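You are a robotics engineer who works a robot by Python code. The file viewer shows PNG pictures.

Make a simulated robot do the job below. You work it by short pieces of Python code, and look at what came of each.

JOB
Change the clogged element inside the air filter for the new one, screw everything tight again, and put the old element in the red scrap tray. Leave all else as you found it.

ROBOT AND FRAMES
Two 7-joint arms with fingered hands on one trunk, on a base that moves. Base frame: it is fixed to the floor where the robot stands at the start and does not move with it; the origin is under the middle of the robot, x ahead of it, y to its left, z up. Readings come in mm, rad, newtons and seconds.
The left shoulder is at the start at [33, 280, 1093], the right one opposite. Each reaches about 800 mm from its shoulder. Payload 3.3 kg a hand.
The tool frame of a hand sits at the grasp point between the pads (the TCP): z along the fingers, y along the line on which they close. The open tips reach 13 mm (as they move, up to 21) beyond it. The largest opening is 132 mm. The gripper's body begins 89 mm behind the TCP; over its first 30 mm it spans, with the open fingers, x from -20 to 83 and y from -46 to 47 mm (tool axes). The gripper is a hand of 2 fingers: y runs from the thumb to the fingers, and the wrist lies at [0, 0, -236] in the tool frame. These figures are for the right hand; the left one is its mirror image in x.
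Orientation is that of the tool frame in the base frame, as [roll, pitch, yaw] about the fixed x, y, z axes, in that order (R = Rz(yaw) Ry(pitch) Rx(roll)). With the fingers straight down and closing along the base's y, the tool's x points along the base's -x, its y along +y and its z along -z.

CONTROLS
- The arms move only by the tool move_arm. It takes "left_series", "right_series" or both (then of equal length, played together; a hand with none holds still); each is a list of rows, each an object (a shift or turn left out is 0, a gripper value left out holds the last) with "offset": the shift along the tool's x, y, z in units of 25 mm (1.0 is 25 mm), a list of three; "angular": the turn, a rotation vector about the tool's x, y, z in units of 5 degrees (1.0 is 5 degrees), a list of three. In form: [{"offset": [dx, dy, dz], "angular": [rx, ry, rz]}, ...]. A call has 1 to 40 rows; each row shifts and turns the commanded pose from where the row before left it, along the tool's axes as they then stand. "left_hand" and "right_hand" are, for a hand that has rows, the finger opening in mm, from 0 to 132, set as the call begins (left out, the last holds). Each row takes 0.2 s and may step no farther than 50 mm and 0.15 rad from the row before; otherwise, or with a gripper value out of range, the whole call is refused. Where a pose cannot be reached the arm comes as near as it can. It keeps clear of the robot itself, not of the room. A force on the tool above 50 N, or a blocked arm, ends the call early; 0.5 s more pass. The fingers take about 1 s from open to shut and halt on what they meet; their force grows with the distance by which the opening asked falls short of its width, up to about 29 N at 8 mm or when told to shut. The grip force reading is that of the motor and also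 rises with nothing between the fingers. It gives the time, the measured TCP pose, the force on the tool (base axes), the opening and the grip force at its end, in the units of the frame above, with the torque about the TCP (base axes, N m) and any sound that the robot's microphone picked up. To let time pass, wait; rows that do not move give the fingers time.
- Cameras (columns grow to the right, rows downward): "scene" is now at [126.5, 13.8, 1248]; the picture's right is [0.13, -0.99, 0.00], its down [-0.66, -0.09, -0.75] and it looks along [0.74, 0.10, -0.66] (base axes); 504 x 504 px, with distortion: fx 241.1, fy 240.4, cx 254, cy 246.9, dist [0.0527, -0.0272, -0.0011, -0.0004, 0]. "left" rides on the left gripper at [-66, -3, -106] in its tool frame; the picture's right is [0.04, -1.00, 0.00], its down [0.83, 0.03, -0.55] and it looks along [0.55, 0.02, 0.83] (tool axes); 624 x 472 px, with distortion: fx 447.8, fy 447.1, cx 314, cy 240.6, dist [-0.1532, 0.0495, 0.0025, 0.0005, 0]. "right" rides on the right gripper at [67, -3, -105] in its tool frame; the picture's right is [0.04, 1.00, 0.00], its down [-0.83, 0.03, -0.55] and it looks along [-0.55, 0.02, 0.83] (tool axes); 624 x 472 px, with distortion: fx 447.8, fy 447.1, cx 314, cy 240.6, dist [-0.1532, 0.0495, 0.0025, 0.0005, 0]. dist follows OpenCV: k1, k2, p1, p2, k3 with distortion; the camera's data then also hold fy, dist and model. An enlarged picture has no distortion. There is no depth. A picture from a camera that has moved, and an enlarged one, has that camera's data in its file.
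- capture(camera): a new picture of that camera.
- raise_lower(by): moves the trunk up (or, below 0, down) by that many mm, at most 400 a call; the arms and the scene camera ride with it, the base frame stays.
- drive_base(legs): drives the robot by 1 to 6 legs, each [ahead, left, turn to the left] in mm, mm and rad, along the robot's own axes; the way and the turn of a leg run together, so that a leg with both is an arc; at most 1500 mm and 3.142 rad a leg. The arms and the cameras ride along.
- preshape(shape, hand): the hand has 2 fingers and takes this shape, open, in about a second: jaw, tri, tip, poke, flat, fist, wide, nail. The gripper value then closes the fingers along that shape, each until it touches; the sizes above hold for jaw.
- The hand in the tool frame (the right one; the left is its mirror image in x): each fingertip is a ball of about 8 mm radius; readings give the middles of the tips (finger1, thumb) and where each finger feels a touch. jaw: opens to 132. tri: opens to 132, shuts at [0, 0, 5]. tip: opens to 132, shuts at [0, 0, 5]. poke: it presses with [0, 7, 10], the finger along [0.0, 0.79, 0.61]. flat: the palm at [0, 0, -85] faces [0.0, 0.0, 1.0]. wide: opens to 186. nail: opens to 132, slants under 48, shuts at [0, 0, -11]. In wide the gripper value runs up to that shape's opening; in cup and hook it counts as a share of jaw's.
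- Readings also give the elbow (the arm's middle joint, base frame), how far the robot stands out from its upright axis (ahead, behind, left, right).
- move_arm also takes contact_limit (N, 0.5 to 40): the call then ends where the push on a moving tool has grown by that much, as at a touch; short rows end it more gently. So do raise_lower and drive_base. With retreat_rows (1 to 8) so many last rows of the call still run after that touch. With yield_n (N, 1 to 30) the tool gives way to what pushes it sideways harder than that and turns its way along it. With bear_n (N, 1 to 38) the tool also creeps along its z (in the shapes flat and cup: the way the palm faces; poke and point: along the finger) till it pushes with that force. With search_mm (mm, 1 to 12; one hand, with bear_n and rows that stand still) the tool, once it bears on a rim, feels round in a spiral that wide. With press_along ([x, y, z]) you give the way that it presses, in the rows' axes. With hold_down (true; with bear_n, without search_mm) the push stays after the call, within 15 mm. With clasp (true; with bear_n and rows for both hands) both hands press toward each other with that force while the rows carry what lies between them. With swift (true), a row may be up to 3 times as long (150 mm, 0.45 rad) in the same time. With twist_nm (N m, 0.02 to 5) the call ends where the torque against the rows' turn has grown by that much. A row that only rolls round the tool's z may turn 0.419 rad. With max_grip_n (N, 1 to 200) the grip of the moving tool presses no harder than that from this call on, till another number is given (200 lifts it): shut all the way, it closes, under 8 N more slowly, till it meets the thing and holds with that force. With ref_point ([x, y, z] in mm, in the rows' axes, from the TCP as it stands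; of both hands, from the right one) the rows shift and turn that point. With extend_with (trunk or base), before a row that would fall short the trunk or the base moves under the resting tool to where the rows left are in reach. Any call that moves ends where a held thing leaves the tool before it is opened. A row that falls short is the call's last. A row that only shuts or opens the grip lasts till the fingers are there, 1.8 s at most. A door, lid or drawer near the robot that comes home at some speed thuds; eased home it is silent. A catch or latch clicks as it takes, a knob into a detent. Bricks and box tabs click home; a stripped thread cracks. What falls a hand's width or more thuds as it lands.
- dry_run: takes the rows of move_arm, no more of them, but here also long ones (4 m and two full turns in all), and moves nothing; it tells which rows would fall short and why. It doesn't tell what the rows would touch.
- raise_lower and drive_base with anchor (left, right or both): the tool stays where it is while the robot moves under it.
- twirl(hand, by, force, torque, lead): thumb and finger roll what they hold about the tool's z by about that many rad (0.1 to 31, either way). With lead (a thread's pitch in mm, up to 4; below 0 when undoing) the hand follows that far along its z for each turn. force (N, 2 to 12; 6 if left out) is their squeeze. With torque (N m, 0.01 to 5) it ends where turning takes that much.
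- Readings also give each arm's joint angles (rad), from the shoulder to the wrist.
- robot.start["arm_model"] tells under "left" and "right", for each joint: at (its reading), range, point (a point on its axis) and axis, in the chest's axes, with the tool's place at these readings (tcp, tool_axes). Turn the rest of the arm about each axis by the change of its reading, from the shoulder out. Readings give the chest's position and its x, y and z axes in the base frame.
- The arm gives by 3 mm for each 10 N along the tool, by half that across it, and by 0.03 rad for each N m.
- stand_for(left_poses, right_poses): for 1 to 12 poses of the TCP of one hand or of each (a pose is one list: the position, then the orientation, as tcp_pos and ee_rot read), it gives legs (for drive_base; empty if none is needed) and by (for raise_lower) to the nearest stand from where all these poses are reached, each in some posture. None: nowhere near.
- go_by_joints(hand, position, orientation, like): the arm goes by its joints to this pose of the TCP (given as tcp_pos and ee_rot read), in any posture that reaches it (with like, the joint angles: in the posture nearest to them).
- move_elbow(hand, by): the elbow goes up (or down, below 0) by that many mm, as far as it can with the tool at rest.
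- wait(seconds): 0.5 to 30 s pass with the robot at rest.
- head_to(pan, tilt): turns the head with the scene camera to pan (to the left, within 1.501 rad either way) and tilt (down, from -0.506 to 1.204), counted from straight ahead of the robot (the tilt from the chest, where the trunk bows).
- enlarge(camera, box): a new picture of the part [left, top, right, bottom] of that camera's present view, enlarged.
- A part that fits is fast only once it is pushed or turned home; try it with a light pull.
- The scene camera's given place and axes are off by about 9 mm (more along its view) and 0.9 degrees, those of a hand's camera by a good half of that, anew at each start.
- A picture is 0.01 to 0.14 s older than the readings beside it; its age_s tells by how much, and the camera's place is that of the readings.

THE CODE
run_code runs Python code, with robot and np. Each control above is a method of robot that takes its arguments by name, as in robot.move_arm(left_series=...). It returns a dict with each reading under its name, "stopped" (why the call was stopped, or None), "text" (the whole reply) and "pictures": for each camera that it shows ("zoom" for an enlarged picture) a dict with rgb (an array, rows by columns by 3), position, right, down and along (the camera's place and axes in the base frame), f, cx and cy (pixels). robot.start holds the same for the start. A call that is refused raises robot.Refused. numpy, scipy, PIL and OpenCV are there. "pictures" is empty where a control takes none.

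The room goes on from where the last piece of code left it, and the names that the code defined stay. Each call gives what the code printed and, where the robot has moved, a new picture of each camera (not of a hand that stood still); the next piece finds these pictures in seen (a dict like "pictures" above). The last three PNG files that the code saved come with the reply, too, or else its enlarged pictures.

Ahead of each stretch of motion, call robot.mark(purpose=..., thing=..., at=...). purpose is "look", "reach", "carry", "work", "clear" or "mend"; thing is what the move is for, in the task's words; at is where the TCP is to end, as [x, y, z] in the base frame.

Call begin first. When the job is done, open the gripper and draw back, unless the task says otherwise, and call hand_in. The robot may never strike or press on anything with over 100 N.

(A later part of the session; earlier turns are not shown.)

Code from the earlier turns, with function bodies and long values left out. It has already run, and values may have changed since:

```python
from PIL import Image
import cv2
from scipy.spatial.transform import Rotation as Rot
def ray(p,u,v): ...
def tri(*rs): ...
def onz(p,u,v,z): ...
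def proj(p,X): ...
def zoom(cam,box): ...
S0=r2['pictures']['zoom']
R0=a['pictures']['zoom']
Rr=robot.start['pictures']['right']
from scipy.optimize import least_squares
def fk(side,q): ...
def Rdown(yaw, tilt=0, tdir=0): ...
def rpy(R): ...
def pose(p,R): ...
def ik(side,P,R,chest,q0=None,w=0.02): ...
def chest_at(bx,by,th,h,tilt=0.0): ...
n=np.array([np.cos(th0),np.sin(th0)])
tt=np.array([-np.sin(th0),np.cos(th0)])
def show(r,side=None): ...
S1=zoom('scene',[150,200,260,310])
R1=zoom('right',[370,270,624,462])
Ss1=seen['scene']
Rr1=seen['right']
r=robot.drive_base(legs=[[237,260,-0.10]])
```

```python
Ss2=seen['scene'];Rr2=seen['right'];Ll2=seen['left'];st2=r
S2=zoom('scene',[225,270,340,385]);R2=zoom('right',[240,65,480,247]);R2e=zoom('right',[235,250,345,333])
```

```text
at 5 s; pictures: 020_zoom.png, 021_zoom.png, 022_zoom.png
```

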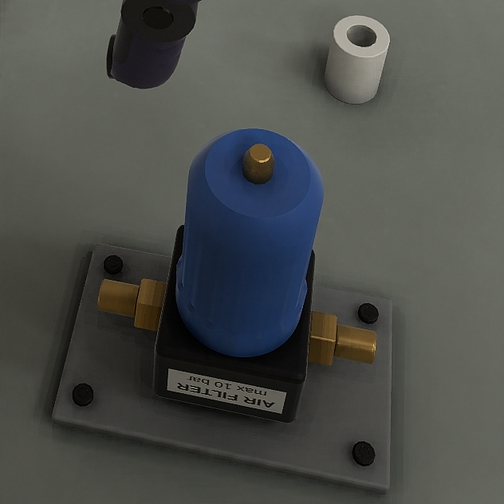

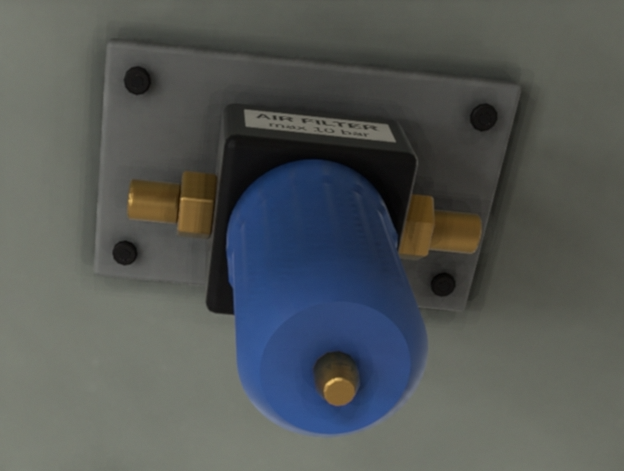

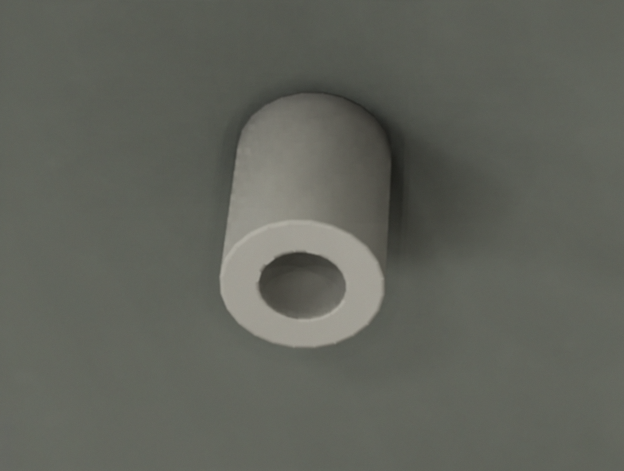

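```python
OBS=[]
def add(cam,p,**pts):
    for k,uv in pts.items(): OBS.append((cam,p,k,np.array(uv,float)))
add('scene',S0,NR=(290,408),FR=(340,330),NL=(60,358),nip=(159.5,58),el=(407,138))
add('scene',S1,NR=(348.5,325),FR=(388,254),NL=(162,280),nip=(247,60),el=(442,83))
add('scene',S2,NR=(363.5,453),FR=(368,312),NL=(82.5,394),FL=(113,263.5),nip=(260,153),el=(361.5,36))
add('right',R0,NR=(240,167),FR=(177,268))
add('right',R1,NR=(221.5,77.5),FR=(177,163.5),NL=(438.5,115),nip=(434,399),el=(122.5,372))
add('right',R2,NR=(137,81),FR=(124.5,253),NL=(483.5,118),FL=(443,284.5),nip=(339,391))
add('right',R2e,el=(302.5,285))
CAL={c:np.zeros(6) for c in('scene','right','left')}
def corr(p,c):
    Rc=np.stack([p['right'],p['down'],p['along']],1).astype(float)
    u,_,vt=np.linalg.svd(Rc);Rc=u@vt
    q=dict(p);q['position']=np.array(p['position'])+Rc@c[:3]
    R_=Rc@Rot.from_rotvec(c[3:]).as_matrix()
    q['right'],q['down'],q['along']=R_.T
    return q
def C(cam,p): return corr(p,CAL[cam])
PTS={}
def bundle(verbose=True):
    names=sorted({o[2] for o in OBS});cams=['scene','right','left']
    x0=list(np.concatenate([CAL[c] for c in cams]))
    for nme in names:
        rs=[ray(o[1],*o[3]) for o in OBS if o[2]==nme]
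        x0+=list(PTS[nme] if nme in PTS else tri(*rs)[0])
    sig={'scene':np.r_[5,5,8,[0.01]*3],'right':np.r_[3,3,4,[0.006]*3],'left':np.r_[3,3,4,[0.006]*3]}
    def f(x):
        cal={c:x[6*i:6*i+6] for i,c in enumerate(cams)}
        P={nme:x[18+3*i:21+3*i] for i,nme in enumerate(names)}
        res=[]
        for cam,p,k,uv in OBS:
            q=corr(p,cal[cam]);dist=np.linalg.norm(P[k]-q['position'])
            res+=list((proj(q,P[k])[0]-uv)/p['f']*dist/(0.3+dist/1000))
        for c in cams: res+=list(cal[c]/sig[c])
        return np.array(res)
    s=least_squares(f,np.array(x0),x_scale=np.r_[[1,1,1,.002,.002,.002]*3,[1]*(3*len(names))])
    cov=np.linalg.pinv(s.jac.T@s.jac);sd=np.sqrt(np.diag(cov))
    for i,c in enumerate(cams):
        CAL[c]=s.x[6*i:6*i+6]
        if verbose: print(c,CAL[c][:3].round(1),CAL[c][3:].round(4))
    for i,nme in enumerate(names):
        PTS[nme]=s.x[18+3*i:21+3*i]
        if verbose: print(nme,PTS[nme].round(1),sd[18+3*i:21+3*i].round(1))
    print('rms',np.sqrt(np.mean(s.fun[:-18]**2)),'max',np.abs(s.fun[:-18]).max())
bundle()
print(np.mean([PTS[k] for k in('NR','FR','NL','FL')],0))
```

```text
scene [-4.5 -0.1 -2.8] [ 0.0125 -0.004  -0.0097]
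right [-1.7  0.6  1.3] [ 0.0086 -0.0031 -0.004 ]
left [ 0.  0. -0.] [-0. -0.  0.]
FL [642.7 268.3 867.9] [4.1 3.1 6.4]
FR [623.3 144.4 866.4] [3.1 2.9 3.6]
NL [578.3 279.  866.7] [3.2 3.  3.8]
NR [558.4 155.  866. ] [3.1 2.9 3.5]
el [773.  133.6 898.8] [3.1 2.9 4.1]
nip [ 599.8  210.7 1021.8] [3.  2.7 3.7]
rms 0.36377353199702195 max 0.854305278493231
[600.64388023 211.67065169 866.75149831]
at 5 s; pictures: none, as the robot has not moved
```

```python
def circ(c,rad,nn=90):
    a=np.linspace(0,2*np.pi,nn);return np.c_[c[0]+rad*np.cos(a),c[1]+rad*np.sin(a),np.full(nn,c[2])]
def over(cam,p,curves,name,sc=1):
    im=cv2.resize(p['rgb'],None,fx=sc,fy=sc,interpolation=cv2.INTER_CUBIC).copy();q=C(cam,p)
    cols=[(255,0,0),(0,255,0),(255,255,0),(255,0,255),(0,255,255),(255,128,0)]
    for i,cv in enumerate(curves):
        uv=(proj(q,cv)+0.5)*sc-0.5
        cv2.polylines(im,[(uv*16).astype(np.int32)],False,cols[i%6],1,cv2.LINE_AA,4)
    Image.fromarray(im).save(name)
ax=np.array([600,211.])
cs=[circ((*ax,1010),17),circ((*ax,1002),23.5),circ((*ax,922),25)]
over('right',R1,cs,'a.png',1.5);over('right',R2,cs,'b.png',1.5)
e=PTS['el'];over('right',R2e,[circ(e,12.5),circ(e,6.7),circ((e[0],e[1],859),12.5)],'c.png')
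```

```text
at 5 s; pictures: a.png, b.png, c.png
```

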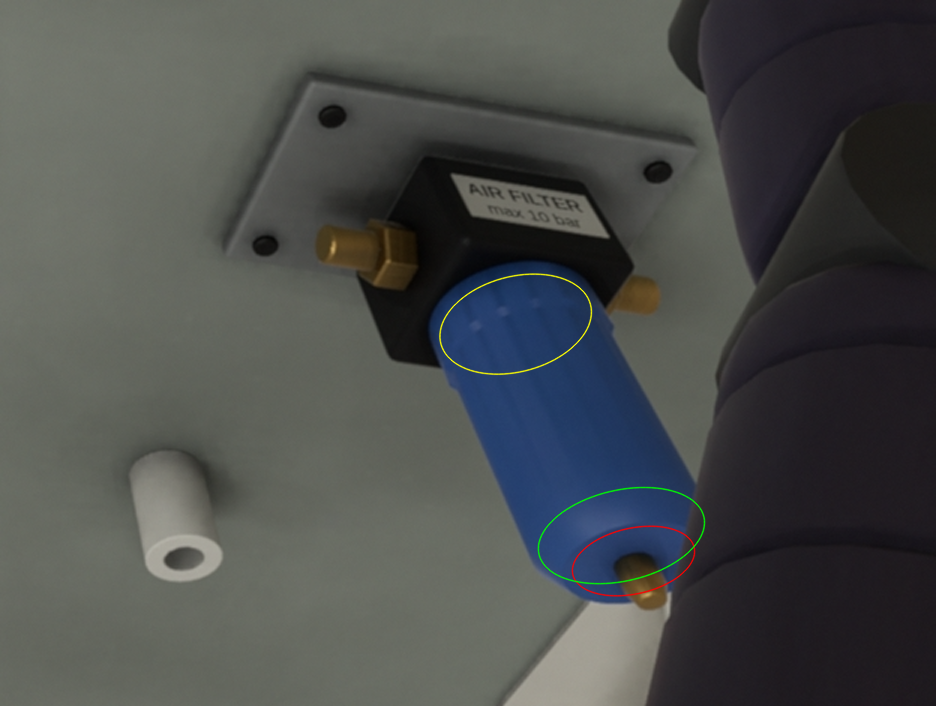

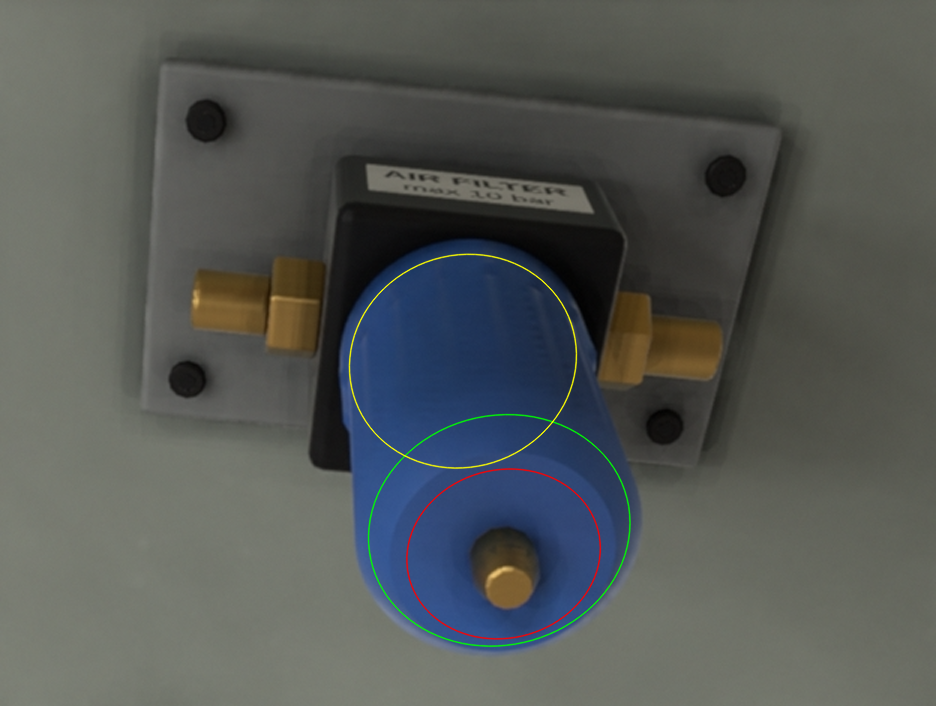

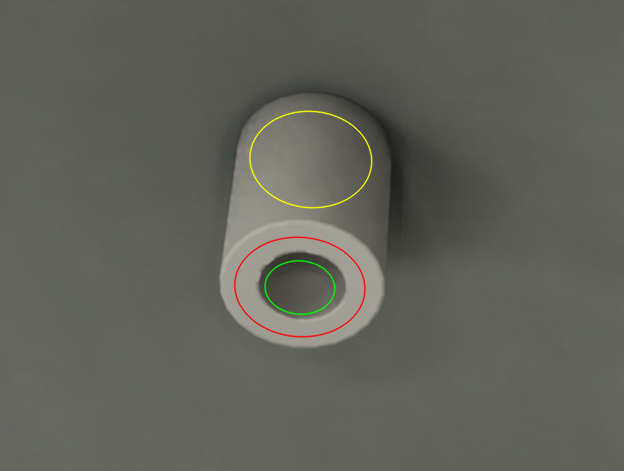

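```python
ST=dict(st2)
def upd(r):
    for k,v in r.items():
        if k not in('pictures',): ST[k]=v
    return r
def cur(side): return np.array(ST[side+'_tcp_pos'],float),Rot.from_euler('xyz',ST[side+'_ee_rot']).as_matrix()
def yaw_of(R): return float(np.arctan2(R[1,0],R[0,0]))
def dense(wps,blend=40):
    P=[np.array(w[0],float) for w in wps];Rs=[w[1] for w in wps]
    def at(u):
        i=min(int(u),len(P)-2);f=u-i
        return P[i]+(P[i+1]-P[i])*f,Rs[i]@Rot.from_rotvec(Rot.from_matrix(Rs[i].T@Rs[i+1]).as_rotvec()*f).as_matrix()
    def mix(a,b,f): return a[0]+(b[0]-a[0])*f,a[1]@Rot.from_rotvec(Rot.from_matrix(a[1].T@b[1]).as_rotvec()*f).as_matrix()
    out=[];u0=0
    for i in range(1,len(P)):
        if i<len(P)-1:
            bl=wps[i][2] if len(wps[i])>2 else blend
            fa=min(.5,bl/max(np.linalg.norm(P[i]-P[i-1]),1e-6));fb=min(.5,bl/max(np.linalg.norm(P[i+1]-P[i]),1e-6))
            out+=[at(u) for u in np.linspace(u0,i-fa,30)]
            A,B,Cc=at(i-fa),at(i),at(i+fb)
            out+=[mix(mix(A,B,f),mix(B,Cc,f),f) for f in np.linspace(0,1,20)]
            u0=i+fb
        else: out+=[at(u) for u in np.linspace(u0,i,30)]
    return out,mix
def plan(side,wps,v=40,w=0.13,N=None,blend=40,start=None):
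    st=start or cur(side)
    D,mix=dense([st]+list(wps),blend)
    ds=[max(np.linalg.norm(b[0]-a[0])/v,Rot.from_matrix(a[1].T@b[1]).magnitude()/w,1e-9) for a,b in zip(D,D[1:])]
    s=np.r_[0,np.cumsum(ds)]
    def prof(N):
        k=np.arange(N);return np.minimum(1,np.minimum((k+1)/2.5,(N-k)/3.0))
    if N is None:
        N=1
        while prof(N).sum()<s[-1]: N+=1
    c=np.cumsum(prof(N));c=c/c[-1]*s[-1]
    rows=[];prev=st
    for x in c:
        j=min(np.searchsorted(s,x,side='right')-1,len(D)-2);q=mix(D[j],D[j+1],min(1,(x-s[j])/(s[j+1]-s[j])))
        rows.append({'offset':(prev[1].T@(q[0]-prev[0])/25).tolist(),'angular':(Rot.from_matrix(prev[1].T@q[1]).as_rotvec()/np.radians(5)).tolist()})
        prev=q
    return rows
def brief(r,side):
    upd(r);p,R=cur(side)
    print(f"t={r['time']} stop={r['stopped']} pos={p} yaw={yaw_of(R):.3f} z={R[:,2].round(3)} F={r[side+'_force']} T={r[side+'_ft_torque']} open={r[side+'_opening']} grip={r[side+'_gripper_force']} q={r[side+'_joint angles']}")
    known=('time','left_','right_','trunk','robot x','stands','chest','head','at ')
    for l in r['text'].split('\n'):
        if not l.startswith(known) or 'touch' in l or 'mean' in l: print('   >',l)
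def go(side,wps,hand=None,v=40,w=0.13,blend=40,**kw):
    rows=plan(side,wps,v,w,blend=blend);a={side+'_series':rows}
    if hand is not None:a[side+'_hand']=hand
    r=robot.move_arm(**a,**kw);brief(r,side);return r
def roll(ang,step=0.4,dz=0):
    # ang about the tool's z (positive = clockwise seen from above), dz along the tool's z
    N=1
    pr=lambda N:np.minimum(1,np.minimum((np.arange(N)+1)/2.,(N-np.arange(N))/2.))
    while pr(N).sum()*step<abs(ang):N+=1
    f=pr(N)/pr(N).sum()
    return [{'offset':[0,0,float(dz*x/25)],'angular':[0,0,float(ang*x/np.radians(5))]} for x in f]
Y0=np.pi-1.25
rows=plan('right',[((*ax,1050),Rdown(Y0)),((*ax,988),Rdown(Y0))])
print(len(rows))
print(robot.dry_run(right_series=rows+roll(-5.6))['text'])
chest=(np.array(ST['chest position']),np.array(ST['chest axes']).T)
print(ik('right',(*ax,988),Rdown(Y0),chest,q0=ST['right_joint angles']))
```

```text
12
every row is in reach
right fingertips at the last pose, as now bent (base frame): [[668.0, 183.0, 984.0], [530.0, 235.0, 984.0]]
(array([ 2.2 , -0.23, -1.99,  1.46, -1.06,  0.64,  2.88]), 0.0, array([ 488.,   31., 1341.]))
at 5 s; pictures: scene
```

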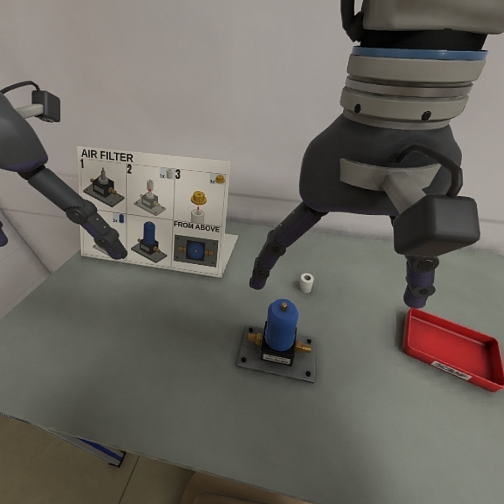

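```python
robot.mark(purpose='reach',thing='air filter bowl',at=[600,211,988])
r=go('right',[((*ax,1085),Rdown(np.pi-1.0),30),((*ax,1040),Rdown(Y0))],hand=85)
R3=zoom('right',[150,90,480,340]);S3=zoom('scene',[215,250,350,385])
```

```text
t=7.9 stop=None pos=[ 600.   208.2 1041. ] yaw=1.896 z=[ 0.002 -0.008 -1.   ] F=[-1.2, -0.1, -0.7] T=[0.02, -0.01, -0.01] open=85.0 grip=0.0 q=[2.262, -0.204, -1.861, 1.395, -1.262, 0.71, 2.758]
   > right joints allow a turn about the tool's z of: [0.349, -2.618]
at 8 s; pictures: scene, right, 026_zoom.png, 027_zoom.png
```

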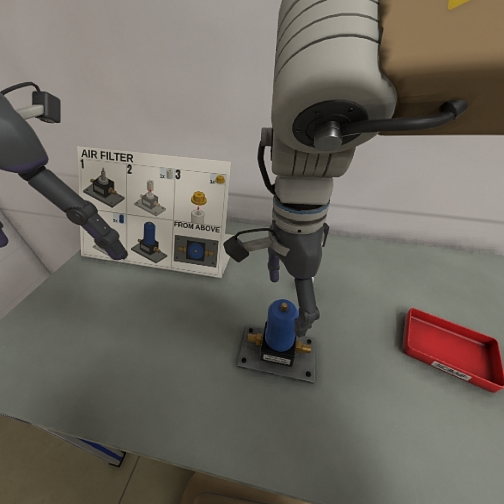

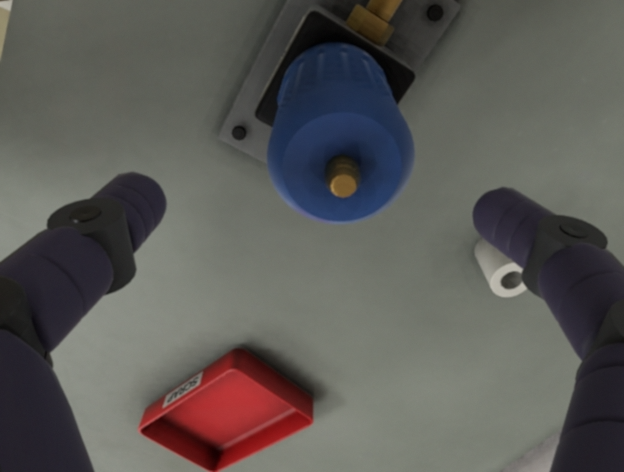

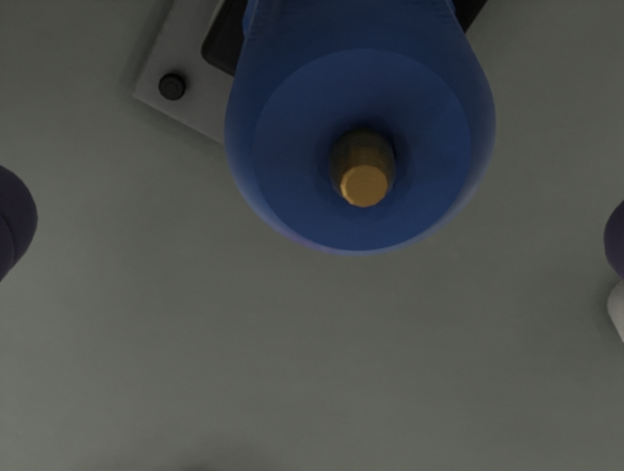

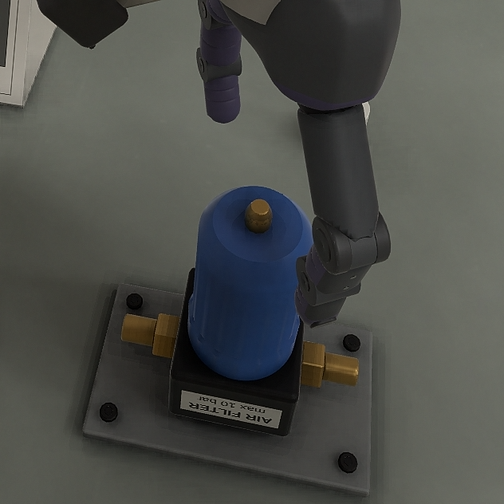

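```python
Rr3=seen['right']
R3b=zoom('right',[380,0,490,83]);R3c=zoom('right',[450,240,560,323])
print(r['text'])
```

```text
time: 7.9
left_tcp_pos: [577.2, 488.7, 1161.5]
left_ee_rot: [-3.141, -0.001, 3.04]
left_force: [-0.7, 0.0, 0.3]
left_ft_torque: [0.0, 0.02, 0.01]
left_opening: 131.8
left_gripper_force: 0.1
left_shape: jaw
left_fingertips: [[-0.6, 73.5, 4.8], [0.0, -75.3, 5.5]]
left_joint angles: [2.789, 0.564, -2.114, 1.939, -1.459, 0.956, -1.995]
left_elbow: [424.2, 642.0, 1429.1]
right_tcp_pos: [600.0, 208.2, 1041.0]
right_ee_rot: [-3.141, 0.008, 1.896]
right_force: [-1.2, -0.1, -0.7]
right_ft_torque: [0.02, -0.01, -0.01]
right_opening: 85.0
right_gripper_force: 0.0
right_shape: jaw
right_fingertips: [[0.5, 49.8, 5.4], [-0.5, -50.9, 4.8]]
right_joint angles: [2.262, -0.204, -1.861, 1.395, -1.262, 0.71, 2.758]
right_elbow: [473.6, 28.9, 1362.5]
right joints allow a turn about the tool's z of: [0.349, -2.618]
trunk travel left (down, up): [-475.0, 286.0]
robot x, y, heading: [243.4, 246.6, -0.1]
stands out: [424.0, 307.0, 488.0, 340.0]
chest position: [255.9, 246.4, 1194.2]
chest axes: [[0.9945, -0.1008, -0.0289], [0.1008, 0.9949, -0.0014], [0.0289, -0.0015, 0.9996]]
head pan, tilt: [0.133, 0.719]
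at 8 s; pictures: 029_zoom.png, 030_zoom.png
```

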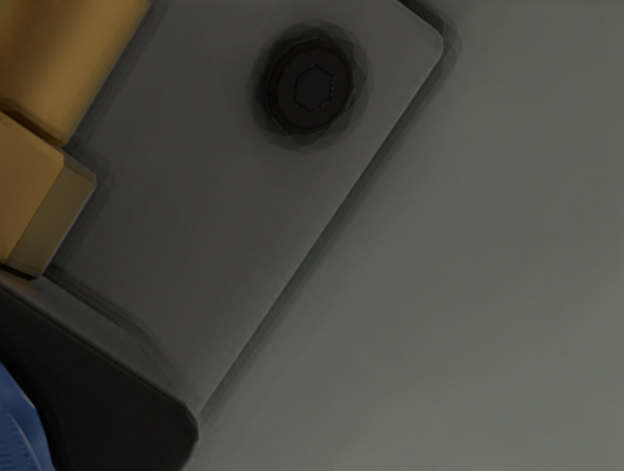

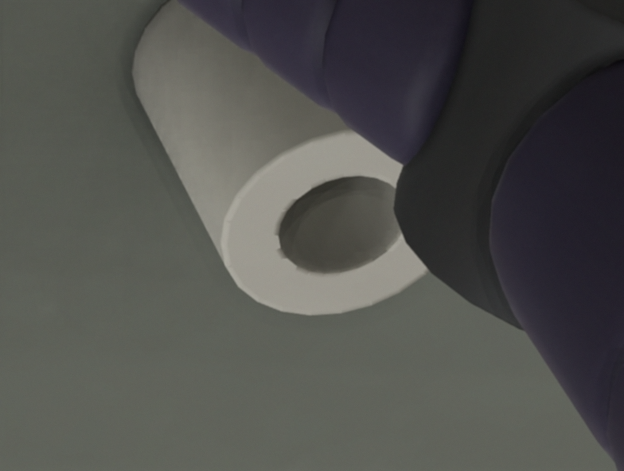

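```python
add('right',R3,NR=(172,86.5),nip=(363.5,186.5))
add('right',R3b,FL=(311,85));add('right',R3c,el=(342,225))
add('scene',S3,NR=(347.5,462),FR=(351.5,343),NL=(109,411),FL=(134.5,301),nip=(259.5,206.5))
bundle()
print(np.mean([PTS[k] for k in('NR','FR','NL','FL')],0))
p,R=cur('right')
tips=[p+R@np.array(t) for t in ST['right_fingertips']]
def ball(cam,pic,c,rad):
    q=C(cam,pic);d=c-q['position'];d/=np.linalg.norm(d);u=np.cross(d,[0,0,1.]);u/=np.linalg.norm(u);w=np.cross(d,u)
    a=np.linspace(0,2*np.pi,50);return c+rad*(np.outer(np.cos(a),u)+np.outer(np.sin(a),w))
nx=PTS['nip']
over('right',Rr3,[ball('right',Rr3,t,8) for t in tips]+[circ((nx[0],nx[1],1010),19.5),circ((nx[0],nx[1],918),27.5)],'a.png',2)
```

```text
scene [-2.5 -2.5  3.9] [ 0.0125 -0.0014 -0.0096]
right [-3.6  5.2  6.7] [ 0.0093 -0.0052 -0.0037]
left [ 0. -0. -0.] [ 0.  0. -0.]
FL [649.6 265.1 864.8] [1.1 0.6 4.3]
FR [629.4 141.3 864.4] [0.9 0.6 3.3]
NL [584.9 275.7 864.5] [0.9 0.7 3.5]
NR [564.8 151.9 864. ] [0.6 0.6 3.3]
el [779.3 130.2 896.4] [1.  0.7 3.5]
nip [ 606.8  208.  1019. ] [0.7 0.6 3.2]
rms 0.32912787739110877 max 0.8608253095869532
[607.17038402 208.48561989 864.42120331]
at 8 s; pictures: a.png
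```

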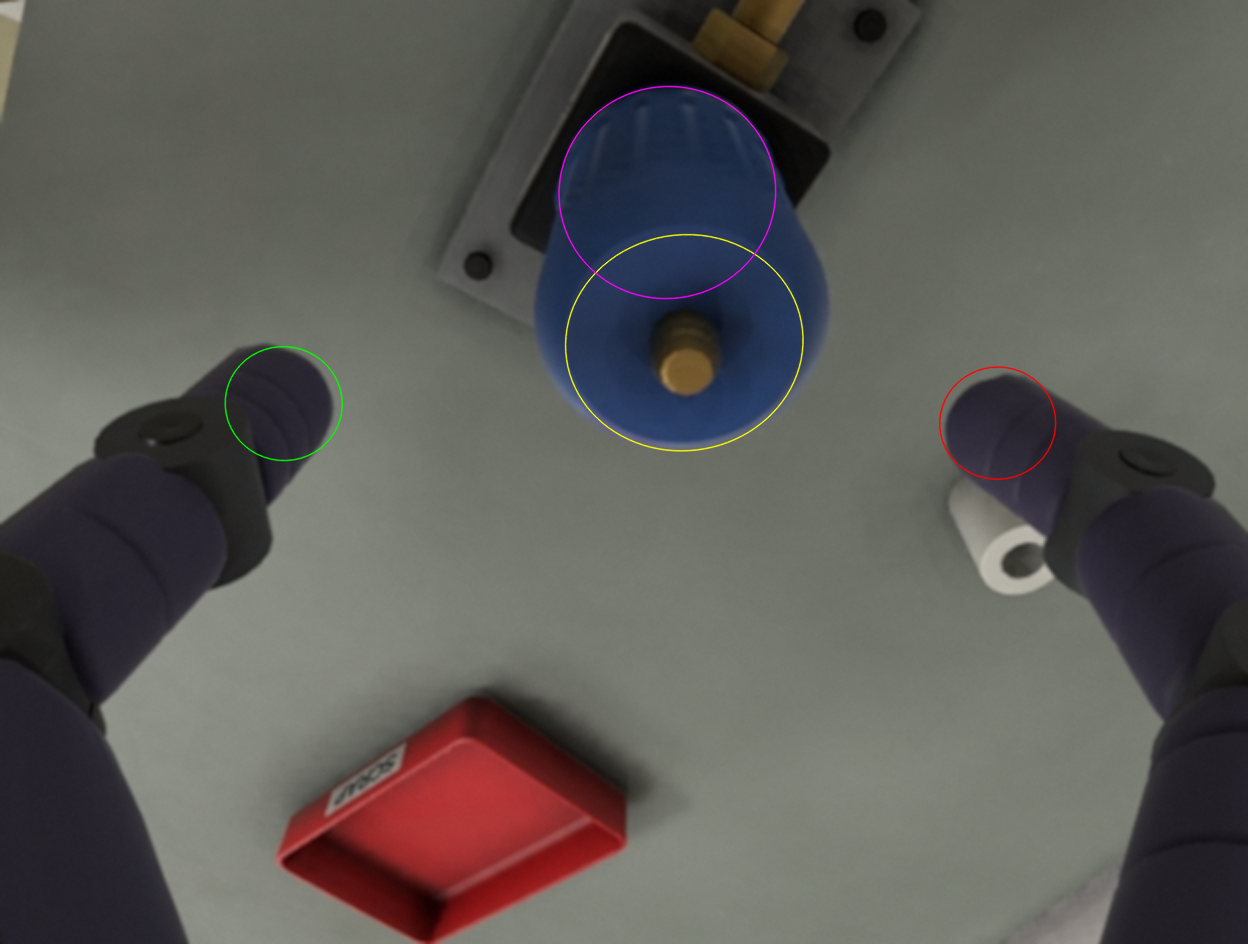

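```python
ax=np.array([606.8,208.1])
robot.mark(purpose='reach',thing='air filter bowl',at=[606.8,208.1,986])
r=go('right',[((*ax,1020),Rdown(Y0),10),((*ax,986),Rdown(Y0))],hand=70,v=22)
R4=zoom('right',[130,120,520,415])
p,R=cur('right');o,d=ray(C('right',seen['right']),0,0)
```

```text
t=9.4 stop=None pos=[604.7 209.5 987.3] yaw=1.889 z=[ 0.002  0.001 -1.   ] F=[0.4, 0.1, -0.2] T=[0.03, 0.01, 0.01] open=69.0 grip=0.1 q=[2.143, -0.206, -1.913, 1.435, -1.182, 0.585, 2.819]
   > right joints allow a turn about the tool's z of: [0.175, -0.698]
at 9 s; pictures: scene, right, 032_zoom.png
```

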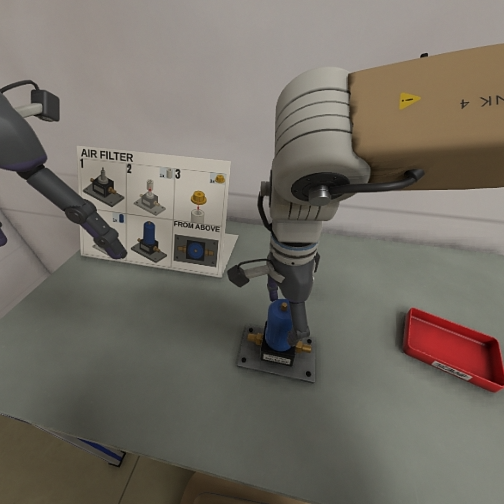

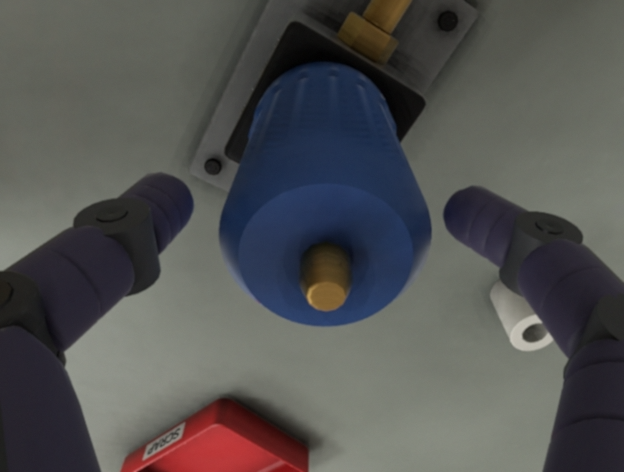

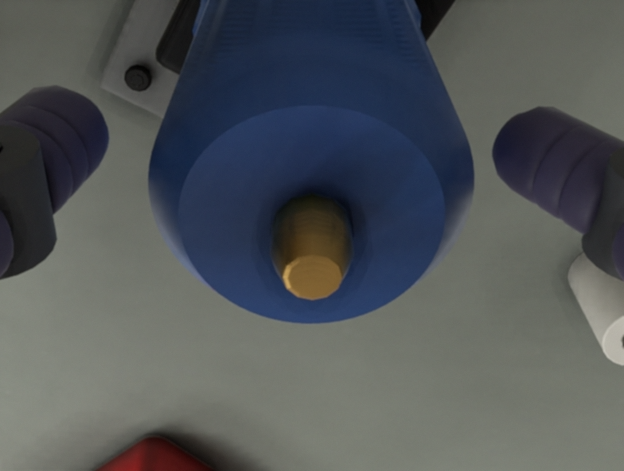

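```python
add('right',R4,NR=(138.5,77),nip=(312,277.5))
bundle()
for a_ in (-1,-3,-5.6):
    print(robot.dry_run(right_series=roll(a_))['text'])
```

```text
scene [-3.4 -2.3  3.9] [ 0.0125 -0.0001 -0.0103]
right [-2.4  5.1  6.4] [ 0.0089 -0.0078 -0.0049]
left [-0.  0. -0.] [-0. -0. -0.]
FL [650.3 265.4 863.2] [1.  0.6 4.1]
FR [629.4 141.4 864.2] [0.9 0.6 3.3]
NL [585.  275.9 863.9] [0.9 0.6 3.4]
NR [564.6 152.  863.9] [0.6 0.5 3.2]
el [779.9 130.3 896. ] [1.  0.7 3.5]
nip [ 606.8  208.4 1018.7] [0.7 0.6 3.2]
rms 0.4689007239015067 max 1.8708820547446356
every row is in reach
right fingertips at the last pose, as now bent (base frame): [[616.0, 250.0, 981.0], [595.0, 167.0, 981.0]]
every row is in reach
right fingertips at the last pose, as now bent (base frame): [[564.0, 202.0, 981.0], [649.0, 217.0, 981.0]]
every row is in reach
right fingertips at the last pose, as now bent (base frame): [[645.0, 195.0, 981.0], [565.0, 225.0, 981.0]]
at 9 s; pictures: scene
```

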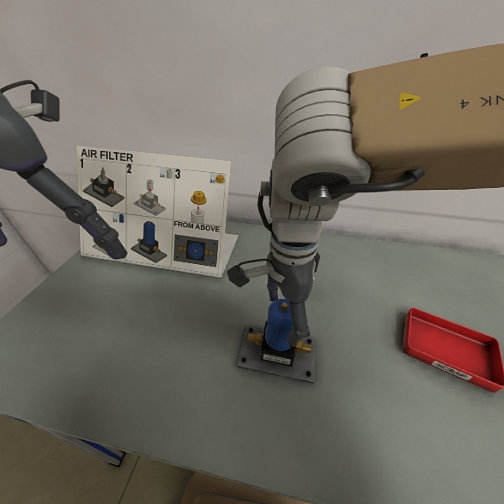

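```python
def still(k=1): return [{'offset':[0,0,0],'angular':[0,0,0]} for _ in range(k)]
def shift(side,d,k=1):
    p,R=cur(side);return [{'offset':(R.T@np.array(d,float)/25/k).tolist(),'angular':[0,0,0]} for _ in range(k)]
r=robot.move_arm(right_series=shift('right',(1.8,-1.0,0))+still(3),right_hand=30);brief(r,'right');print(r['right_fingertips'])
```

```text
t=10.6 stop=None pos=[606.7 207.6 986.1] yaw=1.880 z=[ 0.     0.001 -1.   ] F=[-3.0, -0.1, 0.3] T=[0.0, -0.01, -0.27] open=47.7 grip=29.2 q=[2.14, -0.206, -1.915, 1.429, -1.182, 0.585, 2.819]
   > left_mean force: [0.32, -0.23, -0.01]
   > right_mean force: [-1.22, -0.07, 0.3]
   > right_touch: [[1.4, 26.4, 5.0], [-0.9, -27.7, 4.1]]
   > right joints allow a turn about the tool's z of: [0.349, -0.873]
[[0.1, 31.9, 4.9], [-0.4, -31.0, 4.0]]
at 11 s; pictures: scene, right
```

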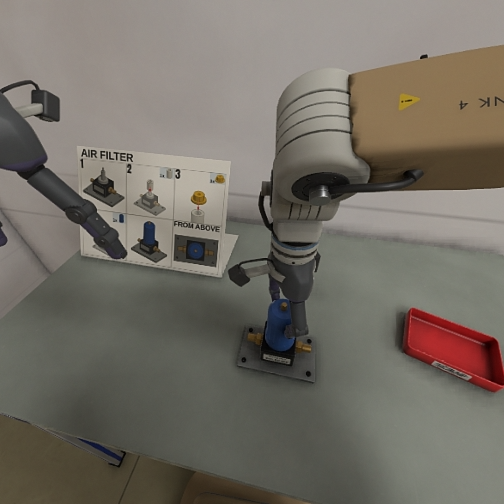

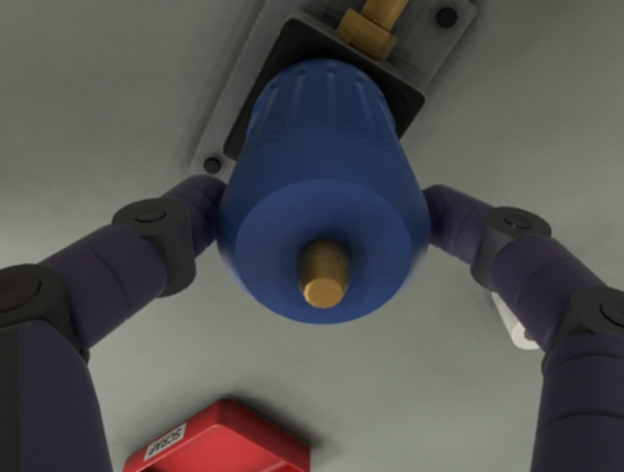

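```python
G0=zoom('right',[200,30,450,330]);Pb0=cur('right')
robot.mark(purpose='work',thing='air filter bowl',at=[606.8,208,987])
r=robot.move_arm(right_series=roll(-0.9,step=0.15,dz=-0.3),twist_nm=2.0);brief(r,'right');print(r['right_fingertips'])
G1=zoom('right',[200,30,450,330])
```

```text
t=12.5 stop=None pos=[606.9 207.2 986.6] yaw=2.784 z=[-0.007  0.001 -1.   ] F=[-2.2, -0.3, 0.5] T=[0.02, -0.01, -0.04] open=47.4 grip=29.7 q=[2.236, -0.23, -2.054, 1.471, -0.977, 0.681, 2.014]
   > right_touch: [[2.0, 27.4, 5.0], [-1.0, -26.0, 3.9]]
   > right joints allow a turn about the tool's z of: [1.222, 0.0]
[[0.1, 31.9, 4.9], [-0.4, -31.0, 4.0]]
at 13 s; pictures: scene, right, 040_zoom.png, 042_zoom.png
```

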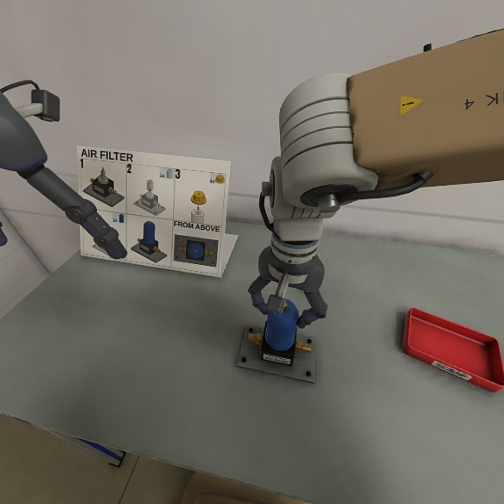

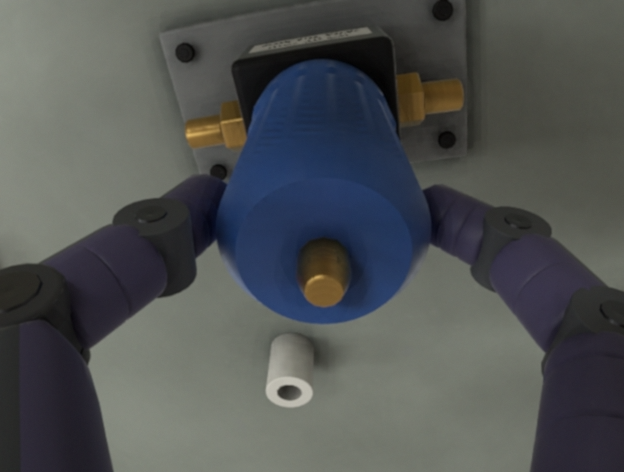

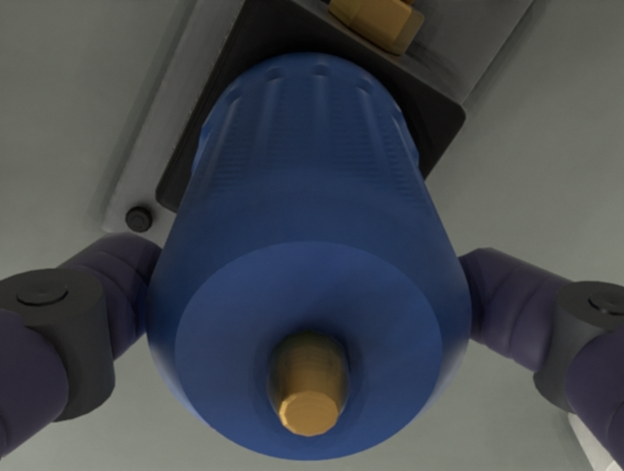

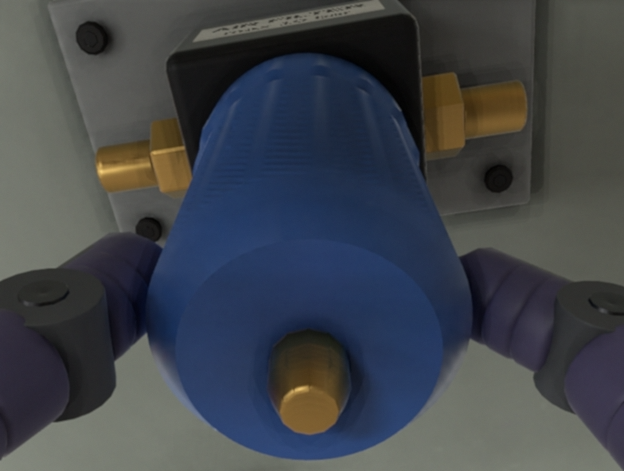

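```python
rows=roll(-4.7,step=0.36)
print(len(rows),robot.dry_run(right_series=rows)['text'])
r=robot.move_arm(right_series=rows,bear_n=3,press_along=[0,0,-1]);brief(r,'right');print(r['right_fingertips'])
G2=zoom('right',[200,30,450,330]);zoom('scene',[230,280,330,380]);
```

```text
15 every row is in reach
right fingertips at the last pose, as now bent (base frame): [[637.0, 197.0, 981.0], [579.0, 220.0, 982.0]]
t=14.6 stop=stopped in row 8 (right hand): the arm was blocked (arm near the robot's body); the commanded pose is now the measured one pos=[606.6 209.1 986.1] yaw=-1.484 z=[-0.004  0.003 -1.   ] F=[1.6, 0.9, 0.4] T=[0.03, -0.06, 0.03] open=47.4 grip=28.5 q=[2.285, -0.246, -2.128, 1.499, -0.853, 0.712, 0.063]
   > right_touch: [[0.8, 26.6, 5.6], [-0.7, -26.1, 4.4]]
   > right joints allow a turn about the tool's z of: [3.142, 0.0]
   > stops so far: 1
   > stopped in row 8 (right hand): the arm was blocked (arm near the robot's body); the commanded pose is now the measured one
[[0.1, 31.9, 4.9], [-0.4, -31.0, 4.0]]
at 15 s; pictures: scene, right, 046_zoom.png, 047_zoom.png
```

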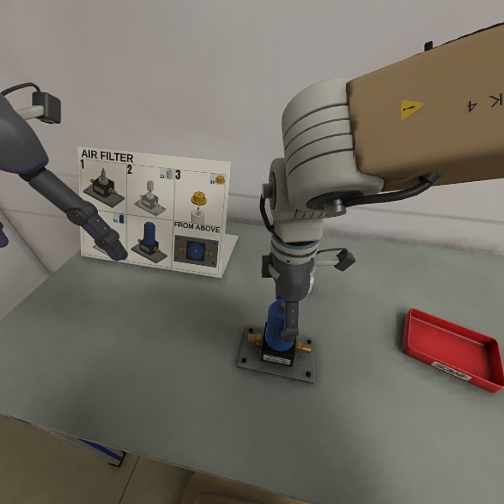

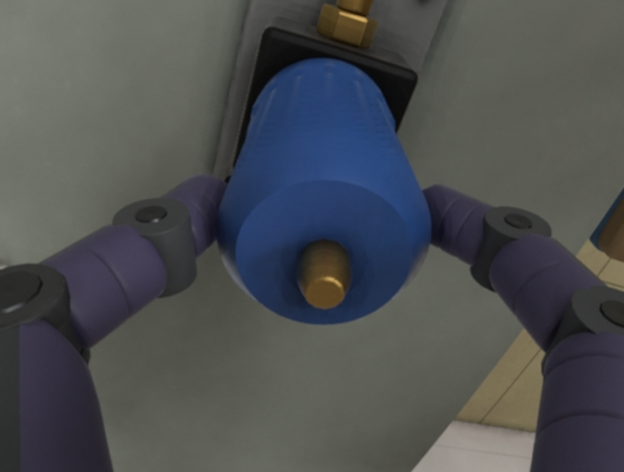

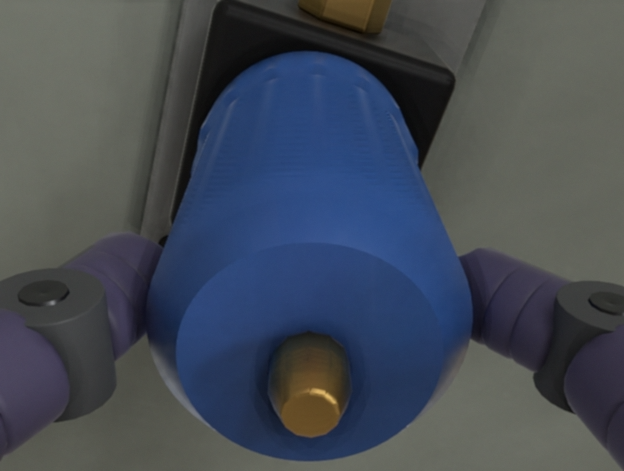

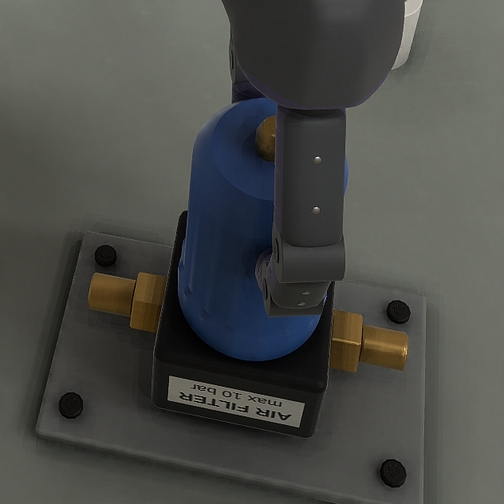

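```python
print(r['text'])
chest=(np.array(ST['chest position']),np.array(ST['chest axes']).T)
def ik_fix(side,P,R,chest,q0,j,val):
    cp,cR=chest;Pc=cR.T@(np.array(P)-cp);Rc=cR.T@R
    def f(q):
        p,r_,_=fk(side,q);return np.r_[(p-Pc)/10,Rot.from_matrix(r_@Rc.T).as_rotvec()*20,(q[j]-val)*20]
    s=least_squares(f,q0);p,r_,pts=fk(side,s.x)
    return s.x.round(2),round(s.cost,3),pts[3].round()
p,R=cur('right')
for v in (-0.3,-0.6,-0.85,-1.1,-1.3,-1.46):
    print(ik_fix('right',p,R,chest,ST['right_joint angles'],4,v))
print(robot.dry_run(right_series=roll(-2.7,step=0.36))['text'])
```

```text
time: 14.6
left_tcp_pos: [577.3, 488.8, 1161.3]
left_ee_rot: [-3.141, -0.001, 3.04]
left_force: [0.4, -0.7, -0.1]
left_ft_torque: [0.0, -0.01, 0.02]
left_opening: 131.8
left_gripper_force: 0.1
left_shape: jaw
left_fingertips: [[-0.6, 73.5, 4.8], [0.0, -75.3, 5.5]]
left_joint angles: [2.789, 0.564, -2.112, 1.941, -1.457, 0.955, -1.993]
left_elbow: [424.0, 649.2, 1430.6]
right_tcp_pos: [606.6, 209.1, 986.1]
right_ee_rot: [3.138, 0.003, -1.484]
right_force: [1.6, 0.9, 0.4]
right_ft_torque: [0.03, -0.06, 0.03]
right_opening: 47.4
right_gripper_force: 28.5
right_shape: jaw
right_fingertips: [[0.1, 31.9, 4.9], [-0.4, -31.0, 4.0]]
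right_touch: [[0.8, 26.6, 5.6], [-0.7, -26.1, 4.4]]
right_joint angles: [2.285, -0.246, -2.128, 1.499, -0.853, 0.712, 0.063]
right_elbow: [474.1, 36.4, 1356.8]
right joints allow a turn about the tool's z of: [3.142, 0.0]
trunk travel left (down, up): [-475.0, 286.0]
robot x, y, heading: [243.4, 246.6, -0.1]
stands out: [432.0, 307.0, 488.0, 342.0]
chest position: [256.5, 246.6, 1194.5]
chest axes: [[0.9945, -0.1008, -0.029], [0.1008, 0.9949, -0.0015], [0.029, -0.0014, 0.9996]]
head pan, tilt: [0.133, 0.719]
stops so far: 1
stopped in row 8 (right hand): the arm was blocked (arm near the robot's body); the commanded pose is now the measured one
(array([ 2.46, -0.37, -2.44,  1.55, -0.3 ,  0.81,  0.35]), np.float64(0.0), array([ 200., -159.,  193.]))
(array([ 2.37, -0.3 , -2.28,  1.52, -0.6 ,  0.77,  0.19]), np.float64(0.0), array([ 219., -175.,  183.]))
(array([ 2.28, -0.26, -2.14,  1.48, -0.85,  0.72,  0.06]), np.float64(0.0), array([ 236., -185.,  168.]))
(array([ 2.17, -0.22, -1.98,  1.43, -1.1 ,  0.63, -0.07]), np.float64(0.0), array([ 253., -192.,  148.]))
(array([ 2.07, -0.21, -1.84,  1.37, -1.3 ,  0.53, -0.17]), np.float64(0.0), array([ 266., -195.,  128.]))
(array([ 1.98, -0.2 , -1.71,  1.31, -1.46,  0.42, -0.25]), np.float64(0.0), array([ 275., -195.,  109.]))
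every row is in reach
right fingertips at the last pose, as now bent (base frame): [[637.0, 198.0, 982.0], [578.0, 219.0, 984.0]]
at 15 s; pictures: scene
```

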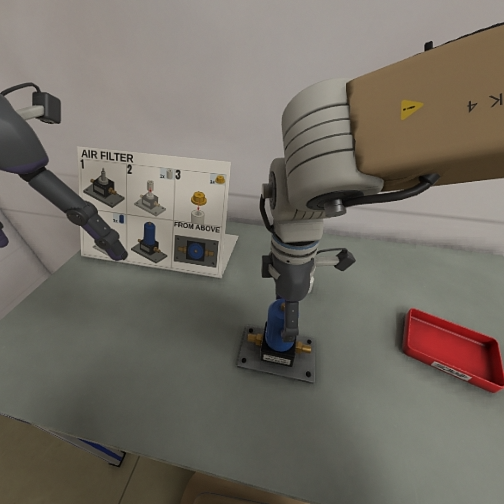

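```python
print('wall',onz(Ll2,2,182,0),onz(Ll2,104,445,0),'crate',onz(Ll2,200,455,200))
for bx,by,th in ((250,306,0.12),(253,326,0.10),(250,306,0.2)):
    ch=chest_at(bx,by,th,100,0.03);print(bx,by,th)
    for P in ((607,208,986),(607,208,1100),(780,130,880),(780,130,980),(640,-150,900),(520,90,925),(620,60,865)):
        print('  R',P,*ik('right',P,Rdown(np.pi+0.3),ch,q0=[2,0.2,-1.5,1.5,-1,1,1]))
```

```text
wall [ 189.1 1599.3    0. ] [-1333.7  1890.8     0. ] crate [-1130.7  1244.6   200. ]
250 306 0.12
  R (607, 208, 986) [ 2.24  0.24 -2.02  1.96 -1.08  0.47  1.52] 0.0 [ 553.   14. 1356.]
  R (607, 208, 1100) [ 2.54  0.21 -2.03  1.81 -1.12  0.84  1.39] 0.0 [ 494.   15. 1420.]
  R (780, 130, 880) [ 1.81  0.19 -2.21  1.   -1.16  0.48  0.68] 0.0 [ 600.   33. 1236.]
  R (780, 130, 980) [ 2.07  0.14 -2.35  1.05 -1.17  0.74  0.7 ] 0.0 [ 580.   42. 1306.]
  R (640, -150, 900) [ 2.12  1.23 -2.23  1.73 -1.39  0.14  0.28] 0.0 [ 454. -221. 1238.]
  R (520, 90, 925) [ 2.46  0.35 -2.57  2.51 -0.61  0.12  1.6 ] 3.7 [ 518.  -32. 1389.]
  R (620, 60, 865) [ 1.91  0.71 -2.12  2.07 -1.16  0.04  1.12] 0.0 [ 559. -114. 1250.]
253 326 0.1
  R (607, 208, 986) [ 2.25  0.28 -2.02  2.   -1.08  0.46  1.49] 0.0 [ 549.   16. 1356.]
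  R (607, 208, 1100) [ 2.55  0.25 -2.04  1.84 -1.13  0.83  1.36] 0.0 [ 490.   18. 1420.]
  R (780, 130, 880) [ 1.81  0.21 -2.21  1.01 -1.16  0.48  0.64] 0.0 [ 597.   39. 1236.]
  R (780, 130, 980) [ 2.07  0.16 -2.35  1.06 -1.17  0.74  0.66] 0.0 [ 577.   48. 1307.]
  R (640, -150, 900) [ 2.11  1.22 -2.23  1.66 -1.39  0.15  0.2 ] 0.0 [ 448. -204. 1237.]
  R (520, 90, 925) [ 2.45  0.44 -2.57  2.51 -0.68  0.13  1.52] 4.6 [ 513.  -41. 1381.]
  R (620, 60, 865) [ 1.91  0.76 -2.13  2.06 -1.17  0.04  1.05] 0.0 [ 547. -110. 1248.]
250 306 0.2
  R (607, 208, 986) [ 2.26  0.34 -2.02  2.07 -1.09  0.45  1.6 ] 0.0 [ 574.   11. 1356.]
  R (607, 208, 1100) [ 2.56  0.31 -2.02  1.91 -1.14  0.82  1.47] 0.0 [ 514.    6. 1420.]
  R (780, 130, 880) [ 1.84  0.36 -2.18  1.21 -1.16  0.39  0.76] 0.0 [ 619.   12. 1245.]
  R (780, 130, 980) [ 2.11  0.31 -2.31  1.25 -1.19  0.64  0.78] 0.0 [ 597.   20. 1316.]
  R (640, -150, 900) [ 2.3   1.39 -2.35  1.81 -1.47  0.09  0.28] 0.1 [ 456. -228. 1225.]
  R (520, 90, 925) [ 2.44  0.45 -2.57  2.51 -0.69  0.17  1.61] 13.2 [ 547.  -36. 1378.]
  R (620, 60, 865) [ 1.92  0.84 -2.13  2.17 -1.19  0.    1.18] 0.0 [ 574. -120. 1246.]
at 15 s; pictures: none, as the robot has not moved
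```

```python
robot.mark(purpose='mend',thing='stand for the air filter bowl',at=[606.8,208,987])
r=robot.move_arm(right_series=still(2)+roll(2.9,step=0.4,dz=-1),right_hand=78);brief(r,'right')
r=robot.drive_base(legs=[[0,60,0.22]],anchor='right');brief(r,'right');print(r['robot x, y, heading'])
R5=zoom('right',[130,0,520,395])
```

```text
t=18.1 stop=None pos=[607.1 208.2 989. ] yaw=1.891 z=[-0.005 -0.    -1.   ] F=[0.9, -0.3, -1.3] T=[0.03, 0.02, -0.01] open=78.1 grip=0.0 q=[2.091, -0.201, -1.84, 1.384, -1.293, 0.546, 2.745]
   > right joints allow a turn about the tool's z of: [0.349, -1.222]
   > stops so far: 1
t=20.6 stop=None pos=[606.8 207.1 988.6] yaw=1.898 z=[-0.002 -0.001 -1.   ] F=[-0.3, 0.3, -0.5] T=[0.01, -0.01, 0.0] open=78.1 grip=0.1 q=[2.101, 0.29, -1.81, 1.93, -1.316, 0.417, 2.997]
   > stops so far: 1
[246.9, 309.9, 0.116]
at 21 s; pictures: scene, right, left, 053_zoom.png
```

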